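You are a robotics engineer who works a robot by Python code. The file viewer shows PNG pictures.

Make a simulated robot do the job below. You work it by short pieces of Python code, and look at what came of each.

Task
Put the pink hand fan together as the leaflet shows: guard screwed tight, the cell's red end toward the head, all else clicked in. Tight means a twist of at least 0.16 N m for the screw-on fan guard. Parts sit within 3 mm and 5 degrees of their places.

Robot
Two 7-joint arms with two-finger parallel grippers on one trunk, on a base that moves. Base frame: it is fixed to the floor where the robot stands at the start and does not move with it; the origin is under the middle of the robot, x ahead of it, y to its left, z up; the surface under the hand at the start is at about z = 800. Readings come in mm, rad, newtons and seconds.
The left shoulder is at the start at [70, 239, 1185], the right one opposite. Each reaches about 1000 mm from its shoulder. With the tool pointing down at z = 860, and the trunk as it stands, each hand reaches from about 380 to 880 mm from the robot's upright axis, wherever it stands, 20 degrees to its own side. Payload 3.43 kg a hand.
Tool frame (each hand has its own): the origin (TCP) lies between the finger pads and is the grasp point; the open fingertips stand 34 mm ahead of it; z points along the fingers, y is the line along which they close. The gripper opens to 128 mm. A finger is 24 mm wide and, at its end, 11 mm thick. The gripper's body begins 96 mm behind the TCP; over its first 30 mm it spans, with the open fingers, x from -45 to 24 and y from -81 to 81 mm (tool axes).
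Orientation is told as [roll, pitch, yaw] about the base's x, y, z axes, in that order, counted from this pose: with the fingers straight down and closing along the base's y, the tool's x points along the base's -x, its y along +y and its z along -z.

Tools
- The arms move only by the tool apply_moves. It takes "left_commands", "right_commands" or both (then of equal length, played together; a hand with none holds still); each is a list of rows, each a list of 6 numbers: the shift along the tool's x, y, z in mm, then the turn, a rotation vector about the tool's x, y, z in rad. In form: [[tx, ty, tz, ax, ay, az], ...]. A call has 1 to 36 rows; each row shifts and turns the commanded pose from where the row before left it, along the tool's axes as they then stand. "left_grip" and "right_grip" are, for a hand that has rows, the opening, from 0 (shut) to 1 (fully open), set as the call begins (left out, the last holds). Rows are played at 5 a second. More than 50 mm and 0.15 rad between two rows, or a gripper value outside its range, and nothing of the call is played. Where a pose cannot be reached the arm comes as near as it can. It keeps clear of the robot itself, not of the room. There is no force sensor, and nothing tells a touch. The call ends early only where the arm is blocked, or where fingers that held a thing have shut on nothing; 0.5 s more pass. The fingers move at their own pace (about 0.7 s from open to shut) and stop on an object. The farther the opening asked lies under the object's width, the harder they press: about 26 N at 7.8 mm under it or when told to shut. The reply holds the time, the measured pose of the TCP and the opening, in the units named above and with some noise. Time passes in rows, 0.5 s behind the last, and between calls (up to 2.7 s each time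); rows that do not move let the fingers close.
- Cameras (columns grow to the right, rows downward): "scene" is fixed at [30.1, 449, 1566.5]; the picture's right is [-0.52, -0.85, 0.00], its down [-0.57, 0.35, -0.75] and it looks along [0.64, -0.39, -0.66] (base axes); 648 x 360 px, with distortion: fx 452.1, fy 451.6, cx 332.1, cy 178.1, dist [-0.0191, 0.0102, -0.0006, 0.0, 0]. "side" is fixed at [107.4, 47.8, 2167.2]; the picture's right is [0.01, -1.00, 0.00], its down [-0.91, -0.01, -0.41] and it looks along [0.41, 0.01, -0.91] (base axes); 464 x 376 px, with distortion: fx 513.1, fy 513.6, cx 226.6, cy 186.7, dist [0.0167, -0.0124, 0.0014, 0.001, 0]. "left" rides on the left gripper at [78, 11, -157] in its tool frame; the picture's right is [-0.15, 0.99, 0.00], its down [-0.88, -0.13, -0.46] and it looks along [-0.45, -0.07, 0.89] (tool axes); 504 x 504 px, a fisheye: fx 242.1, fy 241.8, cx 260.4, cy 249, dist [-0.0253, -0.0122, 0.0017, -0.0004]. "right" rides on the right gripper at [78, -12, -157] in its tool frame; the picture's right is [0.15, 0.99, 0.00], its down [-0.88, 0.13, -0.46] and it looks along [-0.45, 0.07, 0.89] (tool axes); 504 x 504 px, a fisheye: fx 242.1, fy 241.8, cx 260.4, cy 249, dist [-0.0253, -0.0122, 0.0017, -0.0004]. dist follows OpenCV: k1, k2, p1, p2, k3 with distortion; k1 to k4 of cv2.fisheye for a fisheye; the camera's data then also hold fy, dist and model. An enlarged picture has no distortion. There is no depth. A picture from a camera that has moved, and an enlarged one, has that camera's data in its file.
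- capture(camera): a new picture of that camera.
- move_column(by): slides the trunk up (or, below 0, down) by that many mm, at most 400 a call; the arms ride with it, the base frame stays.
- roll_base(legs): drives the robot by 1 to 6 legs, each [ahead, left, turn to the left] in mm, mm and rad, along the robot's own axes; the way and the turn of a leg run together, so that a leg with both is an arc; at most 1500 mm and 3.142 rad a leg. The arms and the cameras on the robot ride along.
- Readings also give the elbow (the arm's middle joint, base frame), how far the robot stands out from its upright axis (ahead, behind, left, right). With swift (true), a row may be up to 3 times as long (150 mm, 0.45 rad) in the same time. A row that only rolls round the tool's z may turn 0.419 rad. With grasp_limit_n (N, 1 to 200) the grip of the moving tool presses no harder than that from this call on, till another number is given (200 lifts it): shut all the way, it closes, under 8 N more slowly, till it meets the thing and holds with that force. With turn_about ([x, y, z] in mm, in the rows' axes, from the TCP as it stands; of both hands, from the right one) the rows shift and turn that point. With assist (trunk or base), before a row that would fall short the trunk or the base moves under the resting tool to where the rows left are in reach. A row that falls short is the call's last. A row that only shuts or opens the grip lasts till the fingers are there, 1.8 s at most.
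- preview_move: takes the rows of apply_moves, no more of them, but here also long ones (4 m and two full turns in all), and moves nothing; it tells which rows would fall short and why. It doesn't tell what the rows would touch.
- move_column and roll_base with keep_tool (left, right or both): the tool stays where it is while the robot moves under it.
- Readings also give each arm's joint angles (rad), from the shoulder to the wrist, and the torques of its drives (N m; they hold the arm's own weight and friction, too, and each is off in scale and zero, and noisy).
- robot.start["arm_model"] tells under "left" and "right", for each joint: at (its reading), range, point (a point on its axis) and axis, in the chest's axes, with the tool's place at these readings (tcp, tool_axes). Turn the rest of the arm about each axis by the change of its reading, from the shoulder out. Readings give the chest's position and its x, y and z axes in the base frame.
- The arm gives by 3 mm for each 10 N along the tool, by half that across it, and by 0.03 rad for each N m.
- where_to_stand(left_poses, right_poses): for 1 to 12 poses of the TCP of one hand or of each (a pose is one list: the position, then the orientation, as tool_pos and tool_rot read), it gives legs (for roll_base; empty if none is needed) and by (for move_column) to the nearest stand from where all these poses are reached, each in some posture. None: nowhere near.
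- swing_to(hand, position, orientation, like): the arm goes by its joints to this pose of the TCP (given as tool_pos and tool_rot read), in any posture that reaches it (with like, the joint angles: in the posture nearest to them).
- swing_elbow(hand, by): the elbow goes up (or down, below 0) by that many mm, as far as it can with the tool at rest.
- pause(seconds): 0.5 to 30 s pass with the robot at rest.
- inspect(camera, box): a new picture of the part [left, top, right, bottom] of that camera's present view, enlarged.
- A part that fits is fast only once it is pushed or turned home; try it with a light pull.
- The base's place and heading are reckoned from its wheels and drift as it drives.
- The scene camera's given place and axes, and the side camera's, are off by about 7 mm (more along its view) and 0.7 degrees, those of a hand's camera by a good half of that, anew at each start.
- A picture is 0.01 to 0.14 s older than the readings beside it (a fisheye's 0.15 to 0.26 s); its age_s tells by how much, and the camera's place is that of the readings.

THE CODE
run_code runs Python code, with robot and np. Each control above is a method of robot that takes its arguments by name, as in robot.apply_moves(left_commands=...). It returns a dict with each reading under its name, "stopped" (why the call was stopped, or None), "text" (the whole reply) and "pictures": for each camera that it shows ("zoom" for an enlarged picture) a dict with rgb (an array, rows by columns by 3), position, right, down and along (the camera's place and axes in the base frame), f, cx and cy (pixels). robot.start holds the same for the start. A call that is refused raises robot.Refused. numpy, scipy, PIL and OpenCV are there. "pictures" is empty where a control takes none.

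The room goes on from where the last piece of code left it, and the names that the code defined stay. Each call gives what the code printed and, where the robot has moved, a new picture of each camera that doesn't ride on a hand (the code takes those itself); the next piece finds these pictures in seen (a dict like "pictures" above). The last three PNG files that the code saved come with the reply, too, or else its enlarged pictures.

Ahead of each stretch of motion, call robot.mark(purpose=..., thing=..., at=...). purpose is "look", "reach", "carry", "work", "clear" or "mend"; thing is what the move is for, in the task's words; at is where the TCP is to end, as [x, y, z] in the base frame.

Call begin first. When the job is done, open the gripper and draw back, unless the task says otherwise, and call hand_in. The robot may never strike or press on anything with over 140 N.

Request:
begin()

```text
The code runs in /workdir/runs/start0.
t: 0.0
left_tool_pos: [466.0, 382.7, 1074.8]
left_tool_rot: [-0.002, 0.002, 0.0]
left_grip_width: 127.8
left_joint angles: [1.368, 1.145, -0.918, 2.129, -1.386, 2.009, -2.142]
left_joint torques: [17.29, 3.31, 7.53, -0.86, 0.23, 0.1, 0.32]
left_elbow: [271.9, 617.1, 1165.1]
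right_tool_pos: [508.9, -121.7, 1094.3]
right_tool_rot: [-0.001, 0.001, -0.002]
right_grip_width: 128.0
right_joint angles: [1.738, 0.578, -1.363, 2.011, -1.314, 1.778, -1.667]
right_joint torques: [27.1, -2.71, 12.53, 1.14, 0.27, -0.59, 0.01]
right_elbow: [440.0, -444.6, 1253.8]
trunk travel left (down, up): [-665.0, 275.0]
robot x, y, heading: [-0.4, -1.0, 0.001]
stands out: [553.0, 299.0, 703.0, 519.0]
chest position: [3.0, 1.3, 1183.9]
chest axes: [[1.0, 0.0, -0.0037], [0.0, 1.0, -0.001], [0.0037, 0.001, 1.0]]
at 0 s; pictures: scene, side
```

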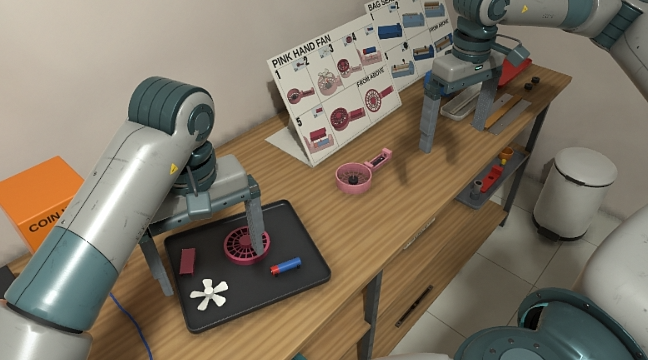

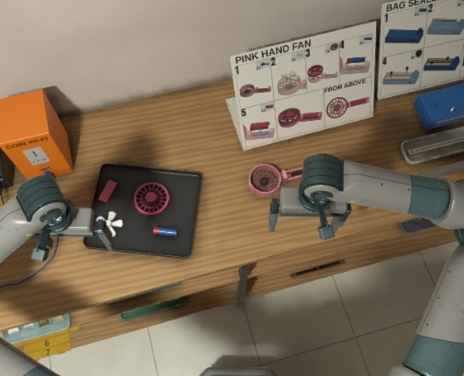

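```python
from PIL import Image
import cv2
def save(p,name):
    Image.fromarray(np.asarray(p['rgb']).astype(np.uint8)).save(name)
r=robot.inspect(camera='side',box=[222,15,382,155]); save(r['pictures']['zoom'],'a.png'); print(r['text']); print({k:(v.shape if k=='rgb' else v) for k,v in r['pictures']['zoom'].items()})
r=robot.inspect(camera='scene',box=[260,15,420,175]); save(r['pictures']['zoom'],'b.png')
r=robot.capture(camera='right'); save(r['pictures']['right'],'c.png');print({k:(v.shape if k=='rgb' else v) for k,v in r['pictures']['right'].items()})
print(robot.start.keys()); print(robot.start['arm_model'])
```

```text
2.72 times; it has an f, cx and cy of its own
{'position': array([ 107.4,   47.8, 2167.2]), 'right': array([ 0.0136, -0.9999,  0.    ]), 'down': array([-0.9136, -0.0125, -0.4064]), 'along': array([ 0.4063,  0.0055, -0.9137]), 'f': 1395.3, 'cx': 27.5, 'cy': 466.3, 'age_s': 0.089, 'rgb': (380, 464, 3)}
{'position': array([ 430. , -133.8, 1249.9]), 'right': array([-0.1465,  0.9892, -0.0013]), 'down': array([0.8811, 0.1311, 0.4544]), 'along': array([ 0.4498,  0.0655, -0.8907]), 'f': 242.1, 'cx': 260.4, 'cy': 249.0, 'fy': 241.8, 'dist': array([-0.0253, -0.0122,  0.0017, -0.0004]), 'model': 'fisheye', 'age_s': 0.174, 'rgb': (504, 504, 3)}
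dict_keys(['stopped', 'text', 't', 'left_tool_pos', 'left_tool_rot', 'left_grip_width', 'left_joint angles', 'left_joint torques', 'left_elbow', 'right_tool_pos', 'right_tool_rot', 'right_grip_width', 'right_joint angles', 'right_joint torques', 'right_elbow', 'trunk travel left (down, up)', 'robot x, y, heading', 'stands out', 'chest position', 'chest axes', 'pictures', 'arm_model'])
{'left': {'at': [1.36921, 1.14476, -0.91752, 2.12983, -1.38527, 2.00922, -2.14222], 'range': [[-1.15192, 2.96706], [-0.40143, 2.56563], [-2.56563, 2.56563], [0.03491, 2.51327], [-2.86234, 2.86234], [-2.00713, 2.00713], [-3.00197, 3.00197]], 'point': [[65.6, 162.2, 0.8], [65.6, 238.3, 0.8], [117.7, 355.3, -9.5], [266.2, 617.7, -18.8], [344.3, 555.2, 32.8], [455.8, 380.9, 130.6], [456.2, 380.9, 75.6]], 'axis': [[0.0, -1.0, -0.001], [0.1966, -0.0009, 0.9805], [-0.4052, -0.9107, 0.0804], [0.3866, -0.2503, -0.8876], [-0.4874, 0.7616, -0.4271], [0.8408, 0.5413, 0.0057], [-0.0063, -0.0007, 1.0]], 'slides': [False, False, False, False, False, False, False], 'tcp': [457.3, 381.1, -105.4], 'tool_axes': [[-1.0, -0.0005, -0.0063], [-0.0005, 1.0, 0.0007], [0.0063, 0.0007, -1.0]]}, 'right': {'at': [1.73782, 0.57701, -1.3624, 2.01044, -1.31458, 1.77762, -1.66696], 'range': [[-1.15192, 2.96706], [-0.40143, 2.56563], [-2.56563, 2.56563], [0.03491, 2.51327], [-2.86234, 2.86234], [-2.00713, 2.00713], [-3.00197, 3.00197]], 'point': [[65.6, -164.4, 0.4], [65.6, -240.6, 0.4], [171.7, -310.7, 18.6], [435.4, -447.6, 70.8], [476.6, -347.4, 101.4], [497.8, -124.5, 148.7], [498.1, -124.4, 93.7]], 'axis': [[0.0, -1.0, -0.001], [0.1699, 0.0009, -0.9855], [0.8259, -0.5457, 0.1419], [-0.2775, -0.1743, 0.9448], [0.0925, 0.974, 0.2069], [-0.9954, 0.0959, -0.0064], [0.0065, 0.0009, -1.0]], 'slides': [False, False, False, False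, False, False, False], 'tcp': [499.3, -124.3, -87.3], 'tool_axes': [[-1.0, 0.0, -0.0065], [0.0, 1.0, 0.0009], [0.0065, 0.0009, -1.0]]}}
at 0 s; pictures: a.png, b.png, c.png
```

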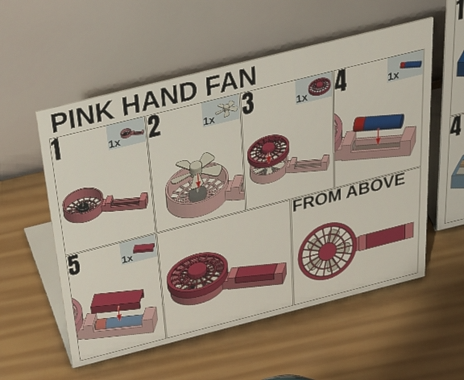

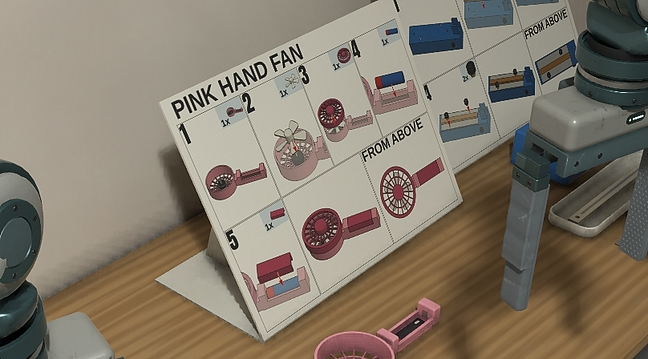

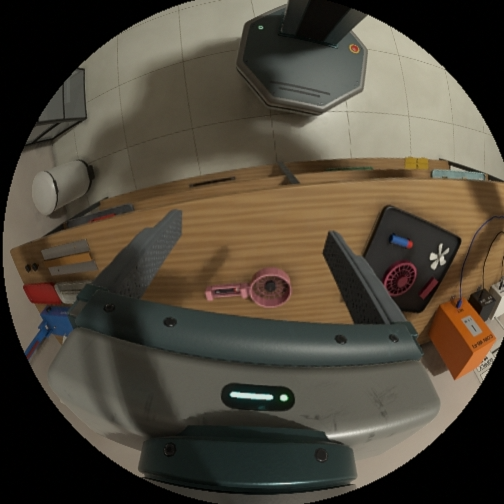

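```python
def zoom(cam,box,name=None,up=1):
    r=robot.inspect(camera=cam,box=[int(b) for b in box]); p=r['pictures']['zoom']
    if name:
        im=Image.fromarray(np.asarray(p['rgb']).astype(np.uint8))
        if up!=1: im=im.resize((int(im.width*up),int(im.height*up)),Image.BICUBIC)
        im.save(name)
    return p
zoom('side',[232,45,310,107],'a.png',2)
zoom('side',[300,30,378,92],'b.png',2)
zoom('side',[235,88,327,152],'c.png',2)
```

```text
at 0 s; pictures: a.png, b.png, c.png
```

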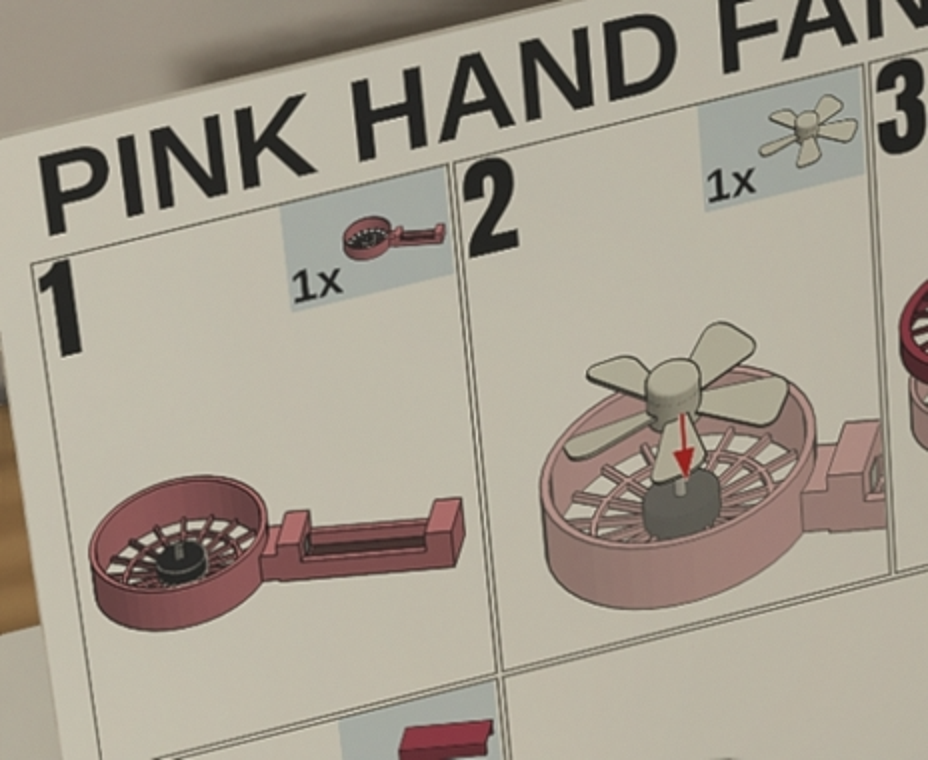

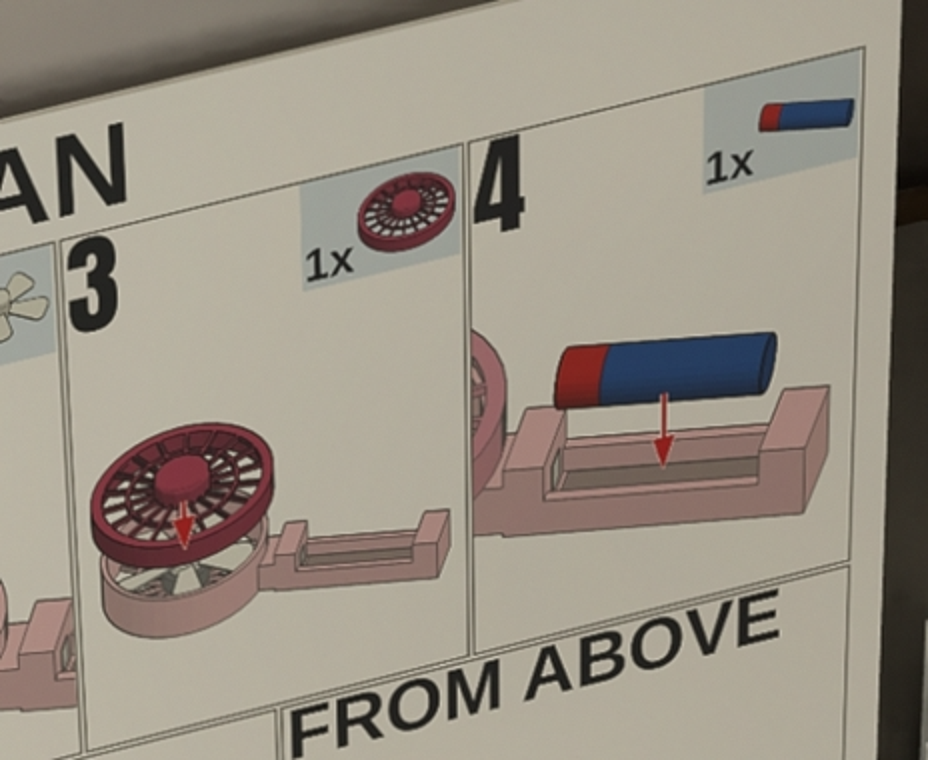

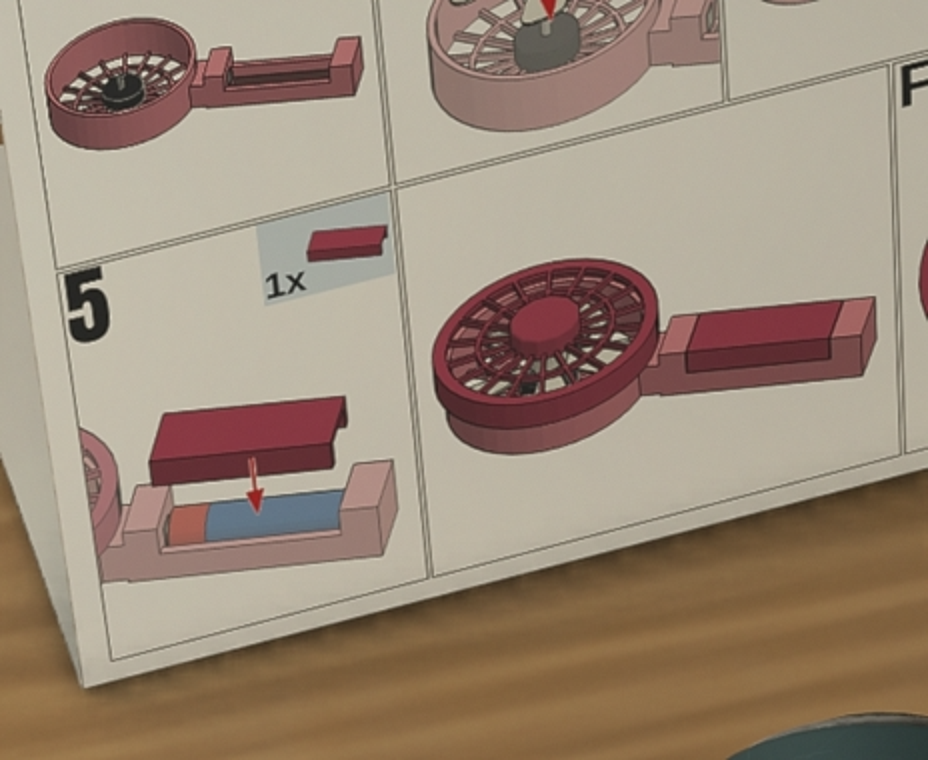

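```python
zb_scene=zoom('scene',[310,140,418,200],'a.png',2)
zt_scene=zoom('scene',[165,215,320,320],'b.png',2)
zt_side=zoom('side',[90,170,190,250],'c.png',2)
```

```text
at 0 s; pictures: a.png, b.png, c.png
```

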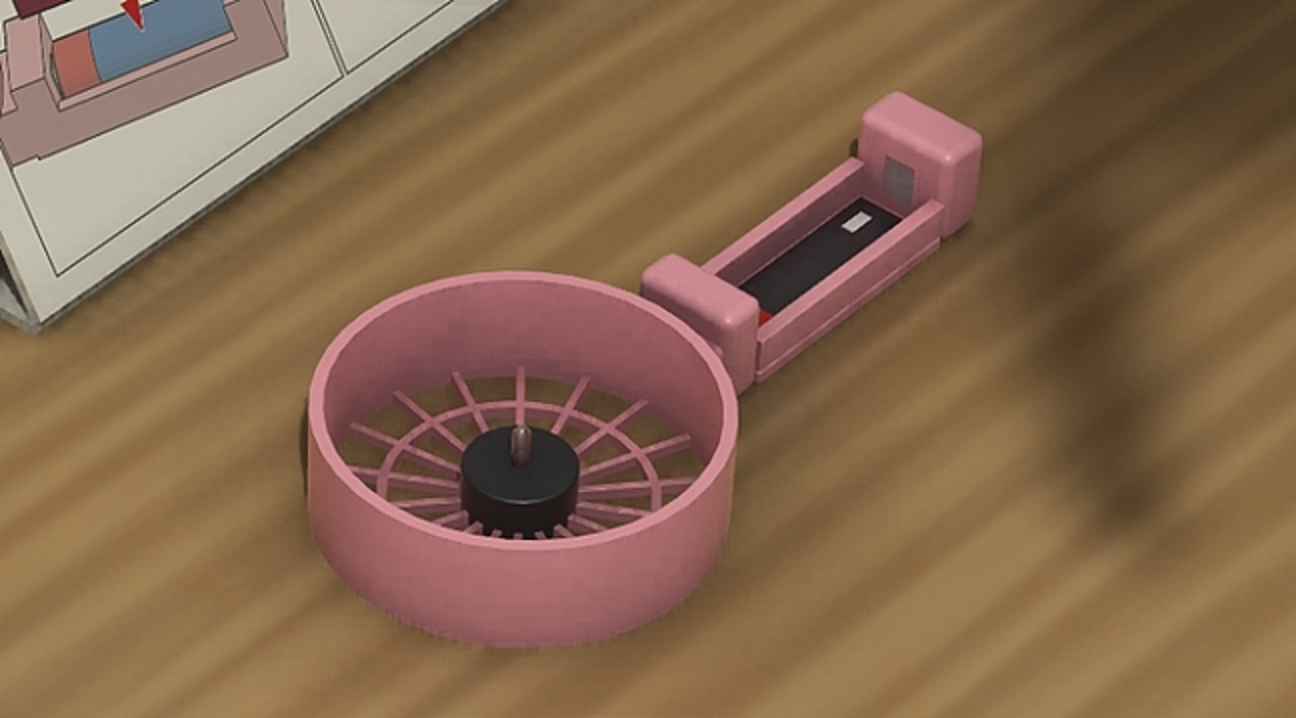

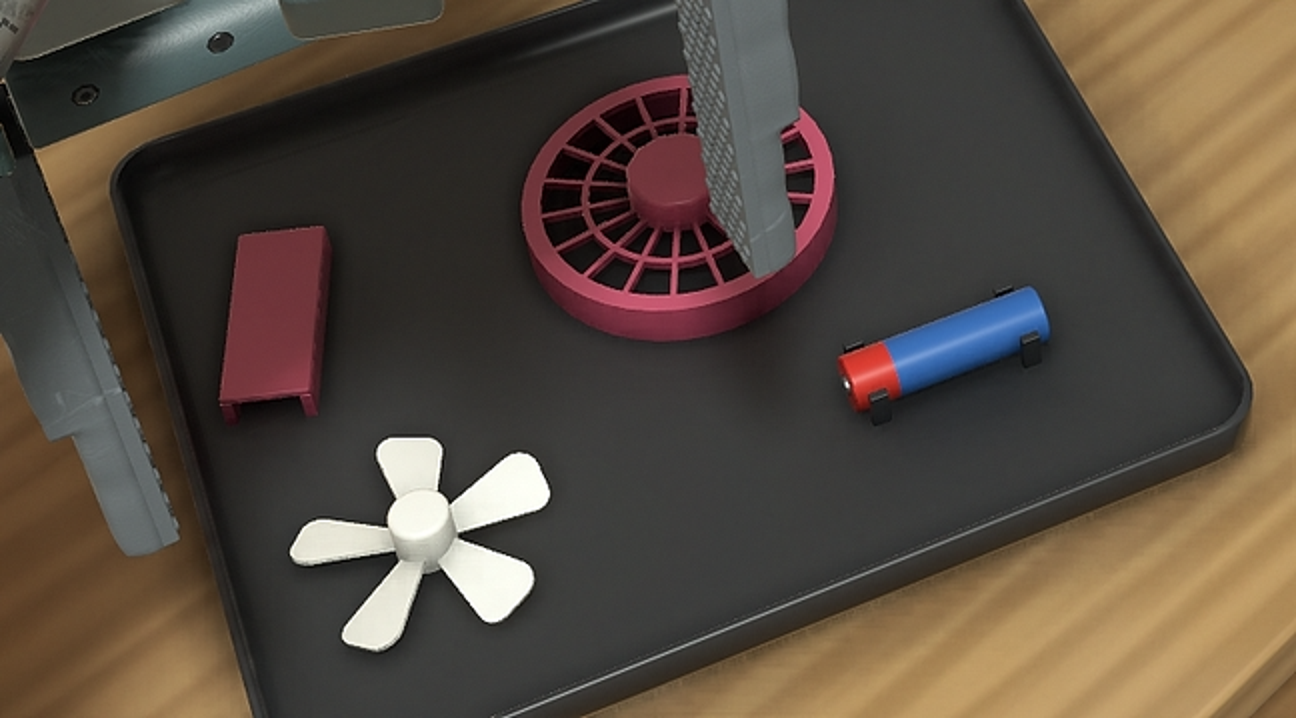

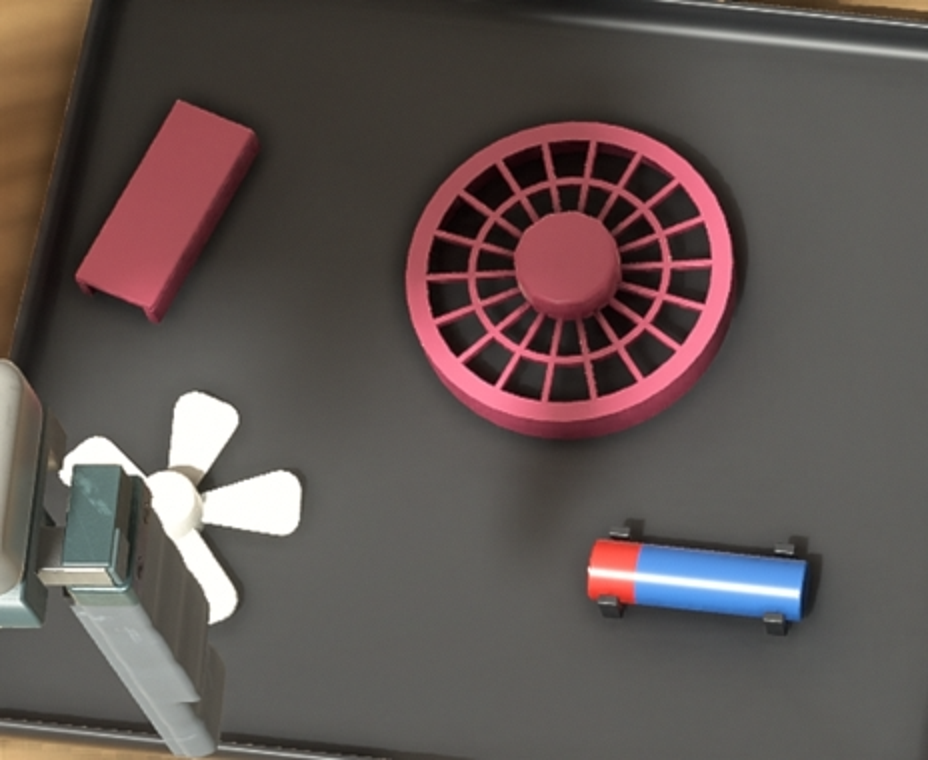

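```python
r=robot.capture(camera='left'); save(r['pictures']['left'],'a.png')
zb_right=zoom('right',[200,240,296,336],'b.png',2)
zb_side=zoom('side',[240,150,318,213],'c.png',2)
print({k:(v.shape if k=='rgb' else v) for k,v in zb_right.items()})
```

```text
{'position': array([ 430. , -133.8, 1249.9]), 'right': array([-0.1465,  0.9892, -0.0013]), 'down': array([0.8811, 0.1311, 0.4544]), 'along': array([ 0.4498,  0.0655, -0.8907]), 'f': 1184.5, 'cx': 318.7, 'cy': 45.3, 'age_s': 0.174, 'rgb': (504, 504, 3)}
at 0 s; pictures: a.png, b.png, c.png
```

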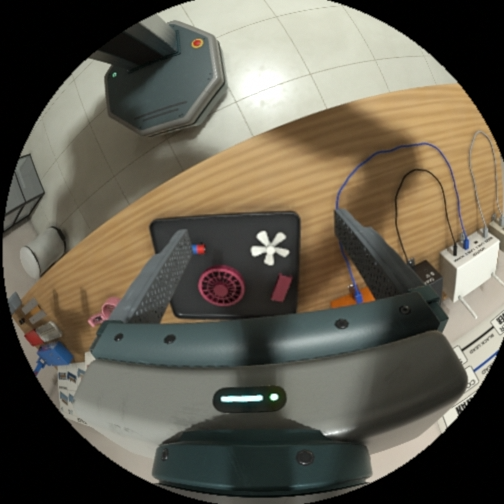

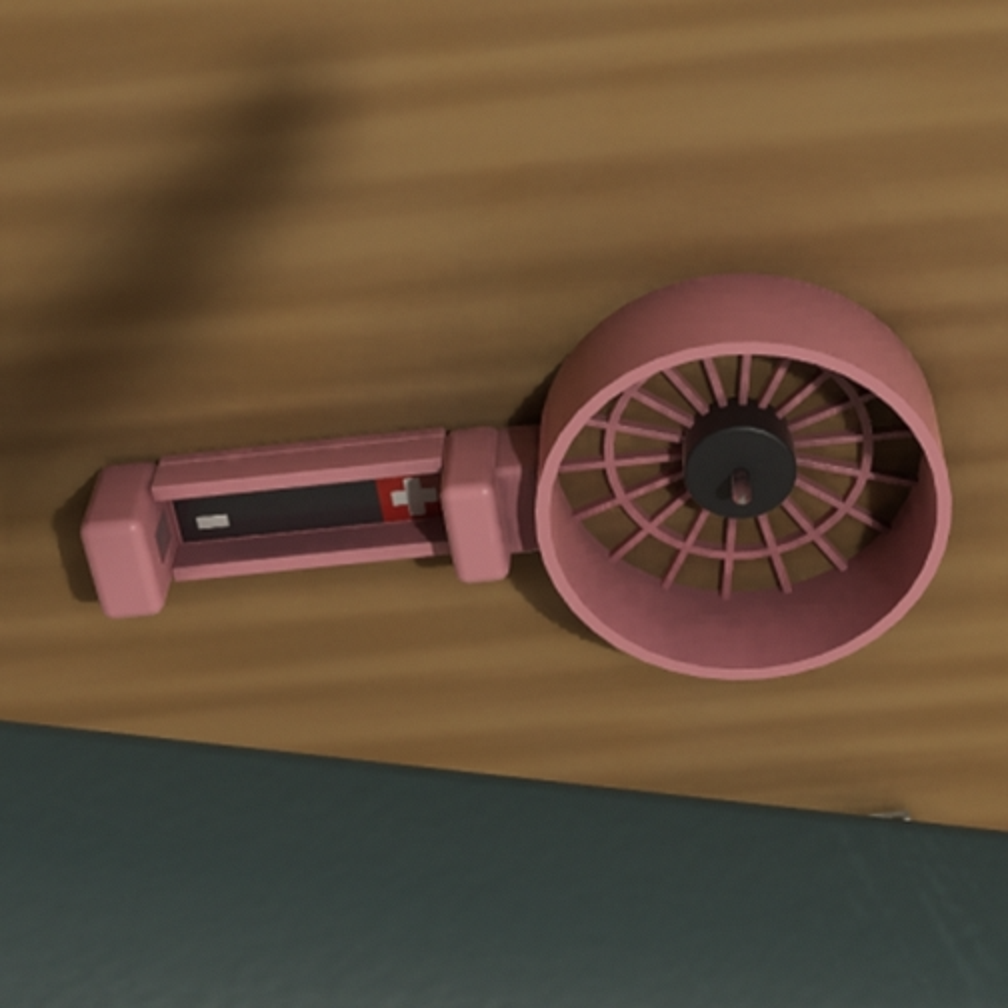

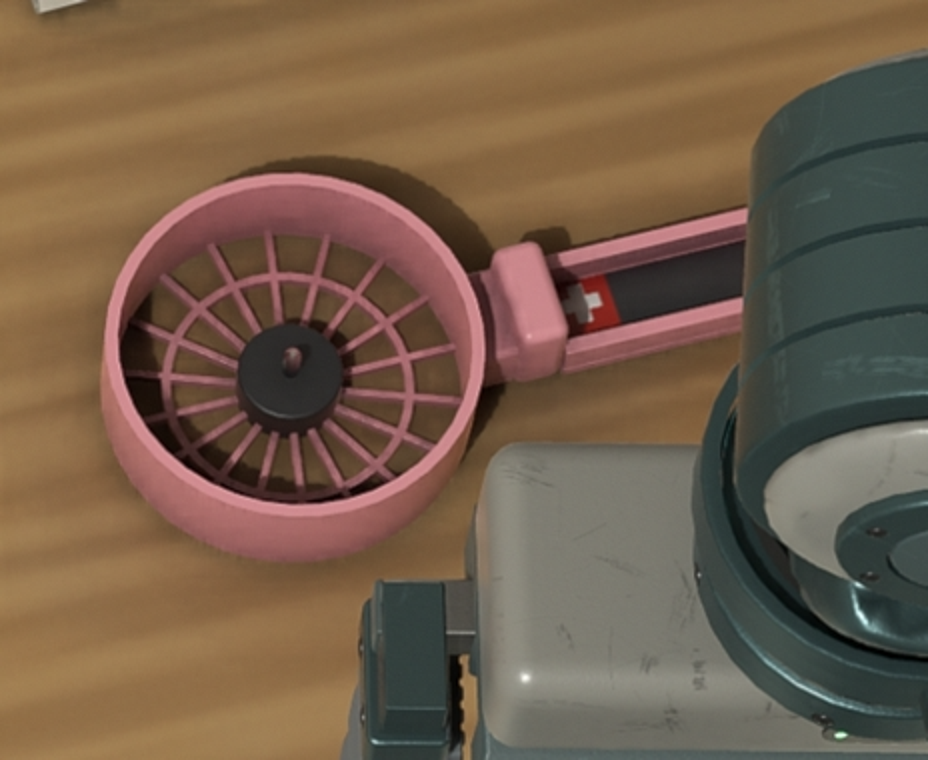

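```python
from scipy.spatial.transform import Rotation as Rot
from scipy.optimize import least_squares
np.set_printoptions(precision=2,suppress=True,linewidth=160)
def ray(p,u,v,up=2):
    u=(u+0.5)/up-0.5; v=(v+0.5)/up-0.5
    d=np.array(p['along'])+np.array(p['right'])*(u-p['cx'])/p['f']+np.array(p['down'])*(v-p['cy'])/p.get('fy',p['f'])
    return np.array(p['position'],float),d/np.linalg.norm(d)
def onz(p,u,v,z,up=2):
    o,d=ray(p,u,v,up); return o+d*(z-o[2])/d[2]
def proj(p,X,up=2):
    X=np.asarray(X,float)-p['position']
    z=X@p['along']; u=X@p['right']/z*p['f']+p['cx']; v=X@p['down']/z*p.get('fy',p['f'])+p['cy']
    return np.stack([(u+0.5)*up-0.5,(v+0.5)*up-0.5],-1)
def tri(rays):
    A=np.zeros((3,3));b=np.zeros(3)
    for o,d in rays:
        M=np.eye(3)-np.outer(d,d);A+=M;b+=M@o
    X=np.linalg.solve(A,b)
    return X,[round(float(np.linalg.norm(np.cross(X-o,d))),2) for o,d in rays]
print('shaft top',tri([ray(zb_scene,521,430),ray(zb_right,741,495),ray(zb_side,291,352)]))
print(tri([ray(zb_scene,521,430),ray(zb_right,741,495)]),tri([ray(zb_scene,521,430),ray(zb_side,291,352)]))
print('end block top',tri([ray(zb_scene,921,123),ray(zb_right,122,567)]))
print('head block top',tri([ray(zb_scene,700,285),ray(zb_right,476,535)]))
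zt_left=zoom('left',[185,205,305,325],'a.png',2)
print({k:(v.shape if k=='rgb' else v) for k,v in zt_left.items()})
```

```text
shaft top (array([753.4 , -57.35, 792.35]), [2.14, 9.27, 7.95])
(array([764.09, -60.23, 785.3 ]), [4.15, 4.15]) (array([745.43, -53.33, 796.37]), [2.74, 2.74])
end block top (array([ 814.6 , -207.32,  776.95]), [4.12, 4.12])
head block top (array([ 784.31, -121.78,  786.02]), [4.49, 4.49])
{'position': array([ 387.5,  395.3, 1232.8]), 'right': array([ 0.15,  0.99, -0.  ]), 'down': array([ 0.88, -0.13,  0.46]), 'along': array([ 0.45, -0.07, -0.89]), 'f': 951.1, 'cx': 319.5, 'cy': 181.8, 'age_s': 0.19, 'rgb': (504, 504, 3)}
at 0 s; pictures: a.png
```

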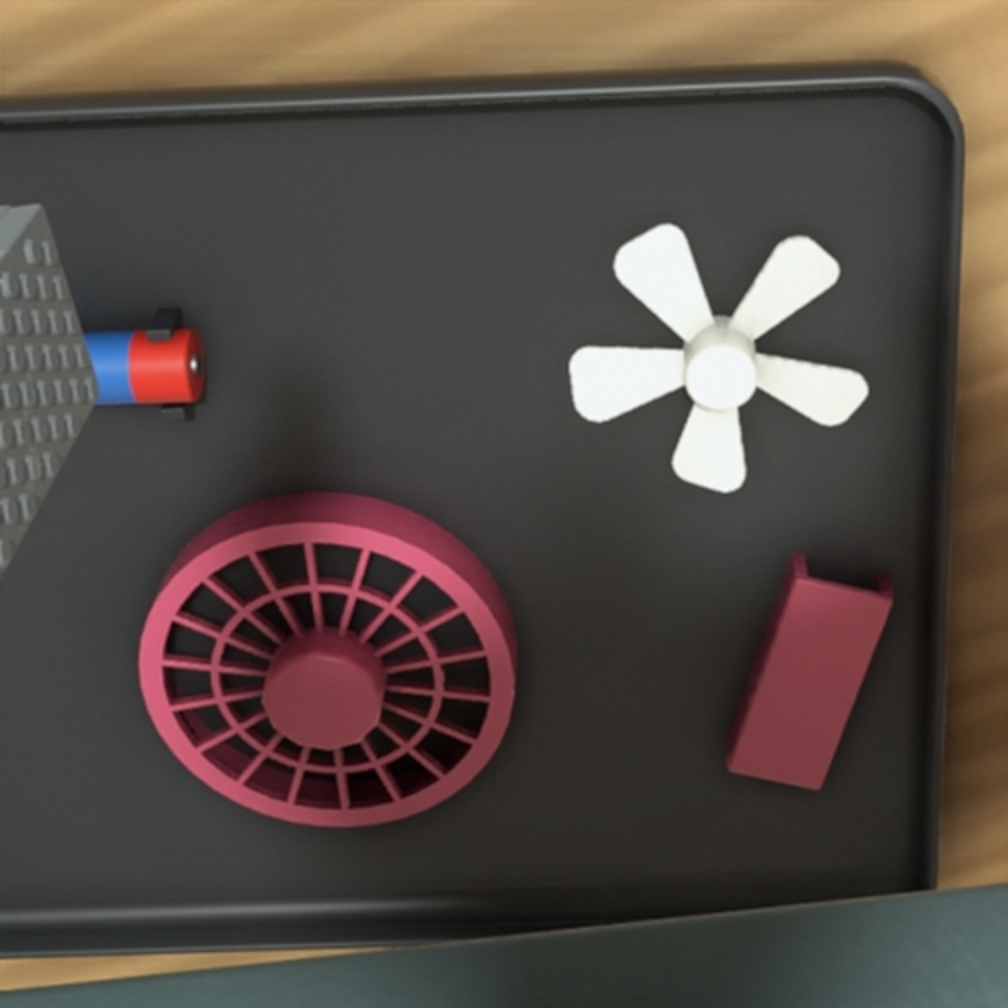

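```python
print('rotor top',tri([ray(zt_scene,418,513),ray(zt_left,721,378)]))
print('guard knob',tri([ray(zt_side,566,259),ray(zt_left,323,701)]))
for n,a,b,c in [('c1',(220,403),(76,275),(891,599)),('c2',(312,391),(153,305),(800,575)),('c3',(324,227),(254,133),(727,769)),('c4',(238,235),(179,100),(819,789))]:
    print(n,tri([ray(zt_scene,*a),ray(zt_side,*b),ray(zt_left,*c)]),tri([ray(zt_scene,*a),ray(zt_side,*b)]),tri([ray(zt_side,*b),ray(zt_left,*c)]))
zg1=zoom('scene',[130,150,290,305],'a.png',2)
zg2=zoom('scene',[400,40,560,160],'b.png',2)
zg3=zoom('side',[260,150,370,245],'c.png',2)
```

```text
rotor top (array([631.94, 383.  , 765.23]), [1.76, 1.76])
guard knob (array([667.1 , 269.71, 838.8 ]), [3.3, 3.3])
c1 (array([670.07, 422.35, 813.07]), [5.55, 2.56, 7.88]) (array([671.01, 425.21, 804.66]), [0.23, 0.23]) (array([656.29, 415.85, 842.94]), [1.73, 1.73])
c2 (array([661.02, 398.3 , 811.21]), [4.68, 2.37, 6.85]) (array([661.34, 400.21, 804.3 ]), [0.07, 0.07]) (array([651.05, 394.22, 834.31]), [2.42, 2.42])
c3 (array([716.99, 372.89, 816.19]), [6.53, 2.24, 7.8]) (array([721.03, 375.76, 803.6 ]), [0.97, 0.97]) (array([707.15, 368.76, 836.69]), [2.2, 2.2])
c4 (array([727.71, 397.14, 816.33]), [6.4, 1.99, 7.67]) (array([731.73, 400.27, 804.14]), [0.79, 0.79]) (array([716.79, 392.22, 838.05]), [1.61, 1.61])
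at 0 s; pictures: a.png, b.png, c.png
```

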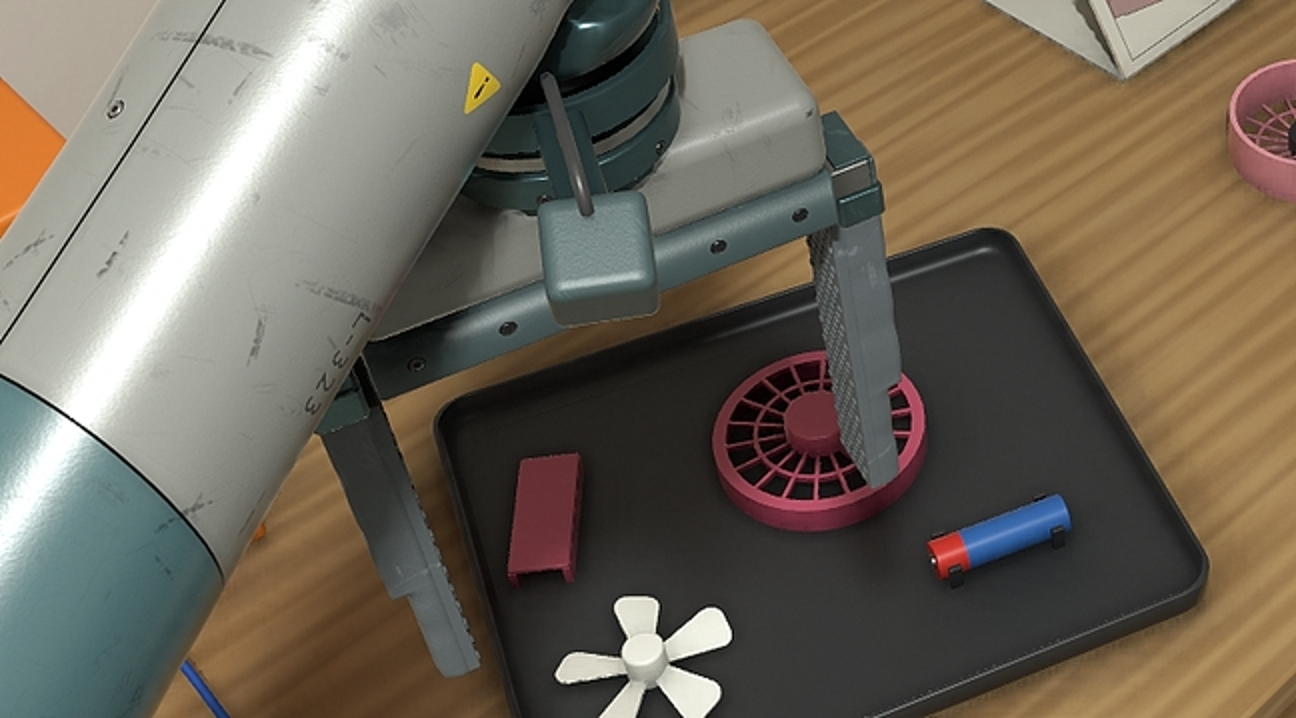

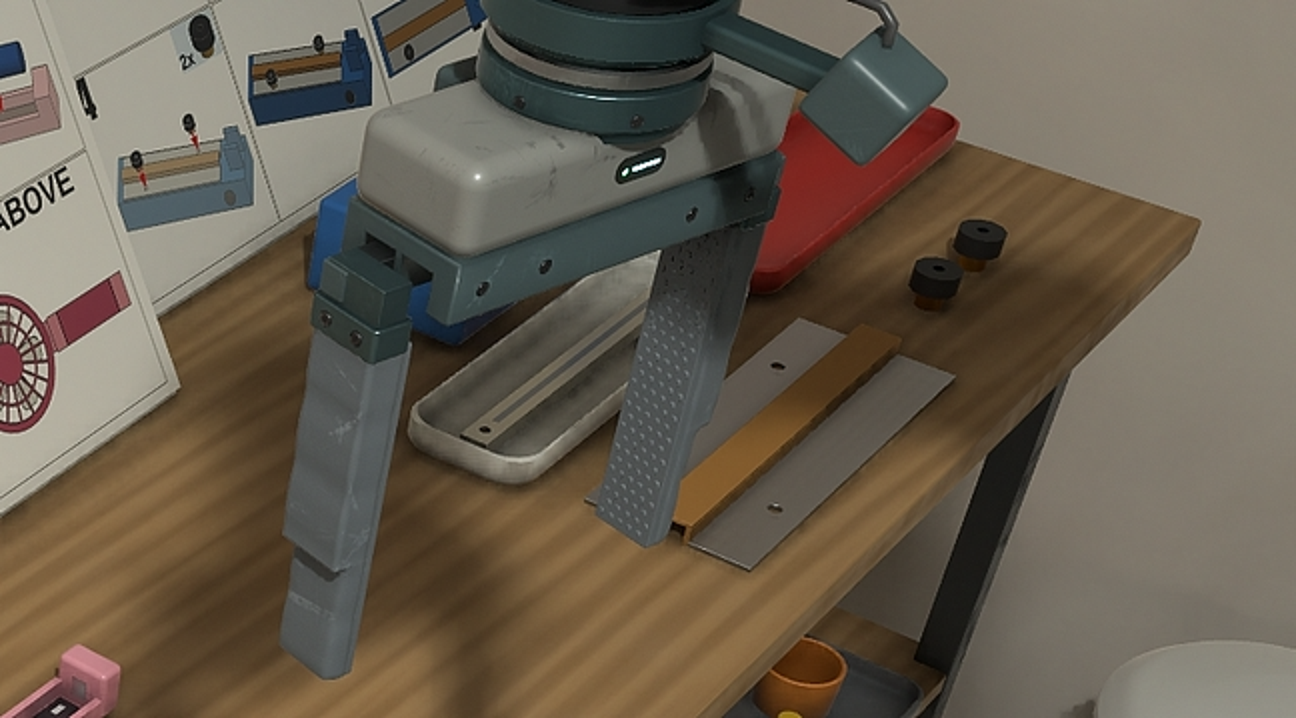

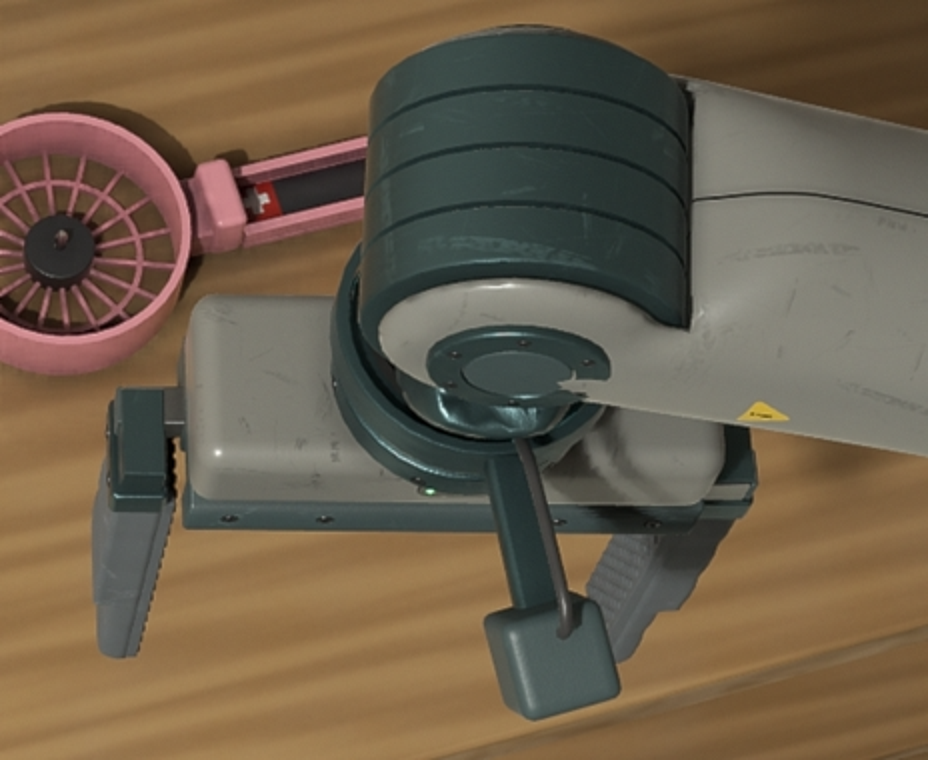

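```python
R0=np.diag([-1.,1,-1])
def Rtool(rpy): return Rot.from_euler('xyz',rpy).as_matrix()@R0
def rpy_of(R): return Rot.from_matrix(R@R0.T).as_euler('xyz')
S=robot.start
r=robot.capture(camera='side'); print(r.keys()); print(r['text'])
ps=r['pictures']['side']
for uv in [(0,318),(120,290),(240,262),(400,225),(243,150),(375,120),(402,148),(415,100),(202,173),(193,257),(85,245),(100,163),(75,175)]:
    print(uv,onz(ps,*uv,785,up=1))
fl1=zoom('left',[140,210,224,294],'a.png',2)
fl2=zoom('left',[305,190,389,274],'b.png',2)
zg4=zoom('side',[60,190,138,260],'c.png',2)
RL=Rtool(S['left_tool_rot']);PL=np.array(S['left_tool_pos'])
for p,s in [(fl1,-1),(fl2,1)]:
    for x in (12,-12):
        for y in (63.9,74.9):
            print(s,x,y,proj(p,PL+RL@[x,s*y,34]))
print(RL.T@(fl1['position']-PL), fl1['position'],fl2['position'])
```

```text
dict_keys(['stopped', 'text', 'taken', 'pictures'])
taken
(0, 318) [333.88 650.74 785.  ]
(120, 290) [412.49 340.39 785.  ]
(240, 262) [494.69  15.92 785.  ]
(400, 225) [ 609.28 -440.28  785.  ]
(243, 150) [844.88   7.86 785.  ]
(375, 120) [ 956.51 -405.06  785.  ]
(402, 148) [ 858.37 -477.12  785.  ]
(415, 100) [1032.33 -540.24  785.  ]
(202, 173) [765.72 130.12 785.  ]
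(193, 257) [507.17 146.57 785.  ]
(85, 245) [537.75 451.05 785.  ]
(100, 163) [794.84 438.22 785.  ]
(75, 175) [753.99 508.13 785.  ]
-1 12 63.9 [589.84 239.82]
-1 12 74.9 [461.13 258.08]
-1 -12 63.9 [670.4  494.61]
-1 -12 74.9 [547.84 511.1 ]
1 12 63.9 [287.38 268.73]
1 12 74.9 [421.97 249.64]
1 -12 63.9 [289.62 532.87]
1 -12 74.9 [417.19 515.71]
[  78.82   12.28 -157.87] [ 387.5  395.3 1232.8] [ 387.5  395.3 1232.8]
at 0 s; pictures: a.png, b.png, c.png
```

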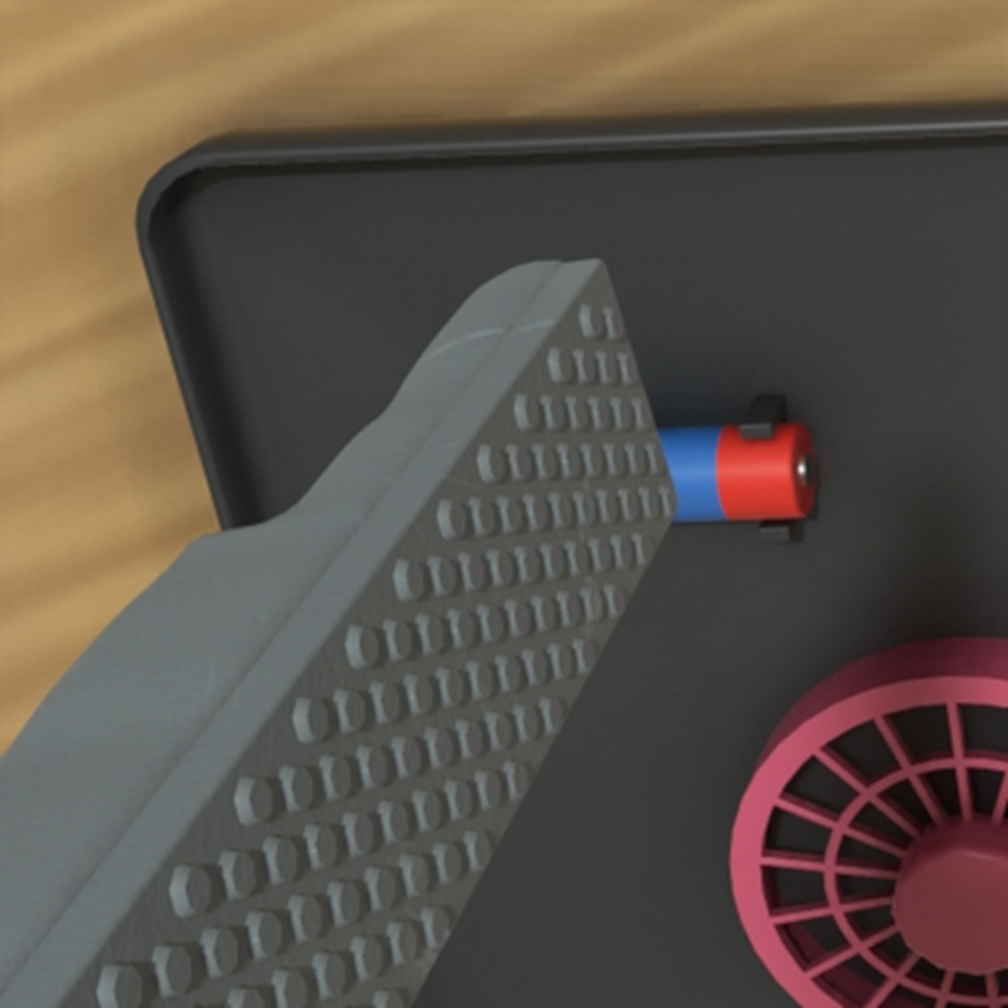

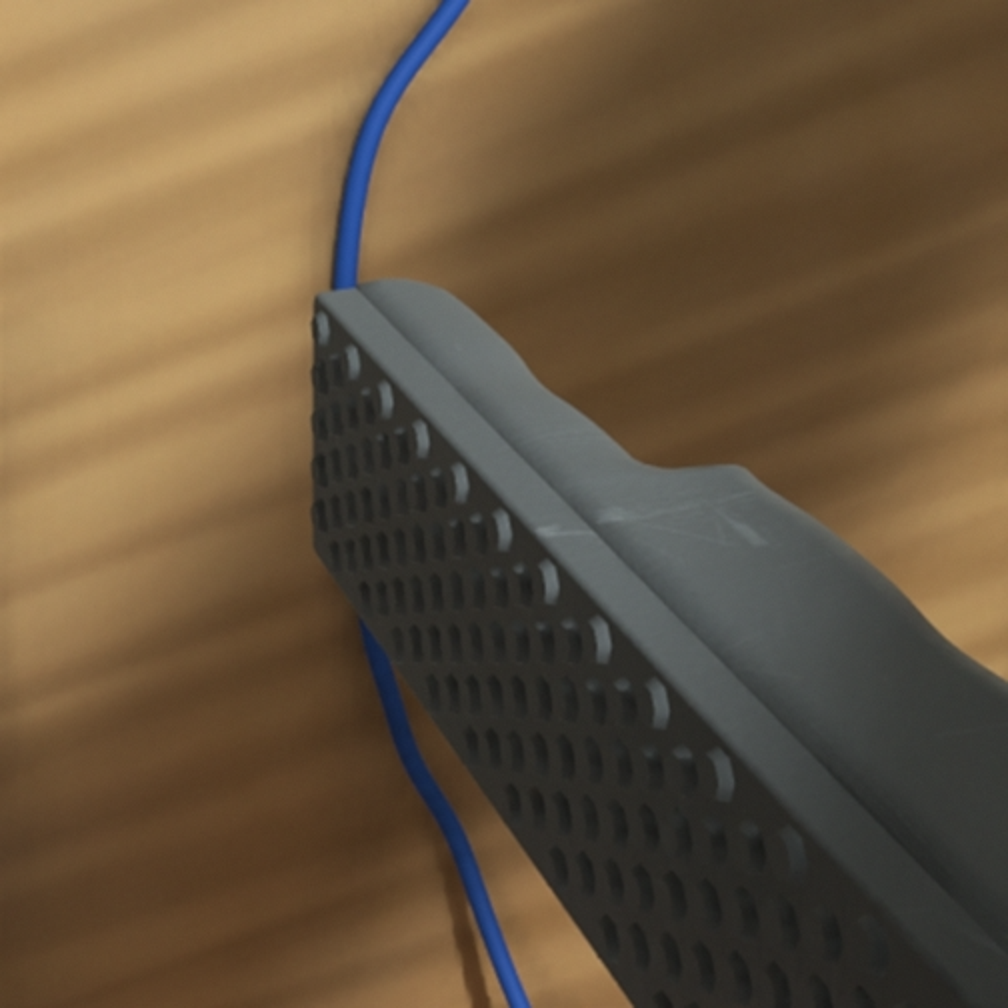

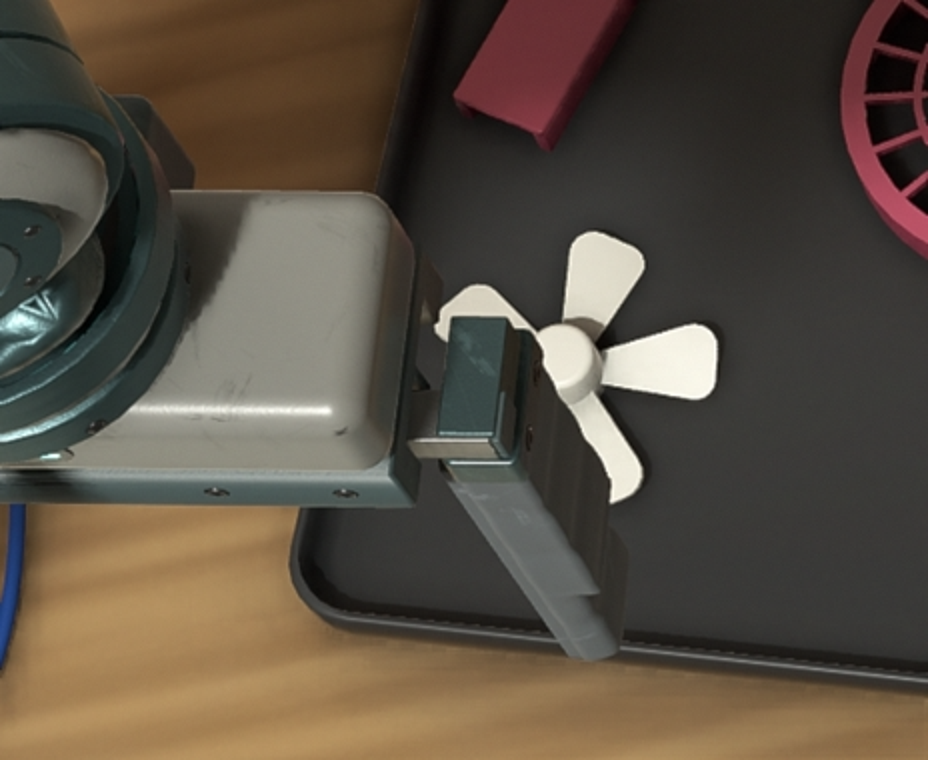

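```python
fr1=zoom('right',[130,190,214,274],'a.png',2)
fr2=zoom('right',[295,210,379,294],'b.png',2)
zt_right=zoom('right',[365,200,475,310],'c.png',2)
RR=Rtool(S['right_tool_rot']);PR=np.array(S['right_tool_pos'])
for p,s in [(fr1,-1),(fr2,1)]:
    for x in (12,-12):
        print(s,x,proj(p,PR+RR@[x,s*64,34]))
print(RR.T@(fr1['position']-PR))
print({k:(v.shape if k=='rgb' else v) for k,v in zt_right.items()})
```

```text
-1 12 [731.31 285.67]
-1 -12 [729.07 550.05]
1 12 [446.86 257.55]
1 -12 [364.6  514.88]
[  79.03  -12.41 -155.51]
{'position': array([ 430. , -133.8, 1249.9]), 'right': array([-0.15,  0.99, -0.  ]), 'down': array([0.88, 0.13, 0.45]), 'along': array([ 0.45,  0.07, -0.89]), 'f': 568.1, 'cx': -263.7, 'cy': 229.1, 'age_s': 0.174, 'rgb': (504, 504, 3)}
at 0 s; pictures: a.png, b.png, c.png
```

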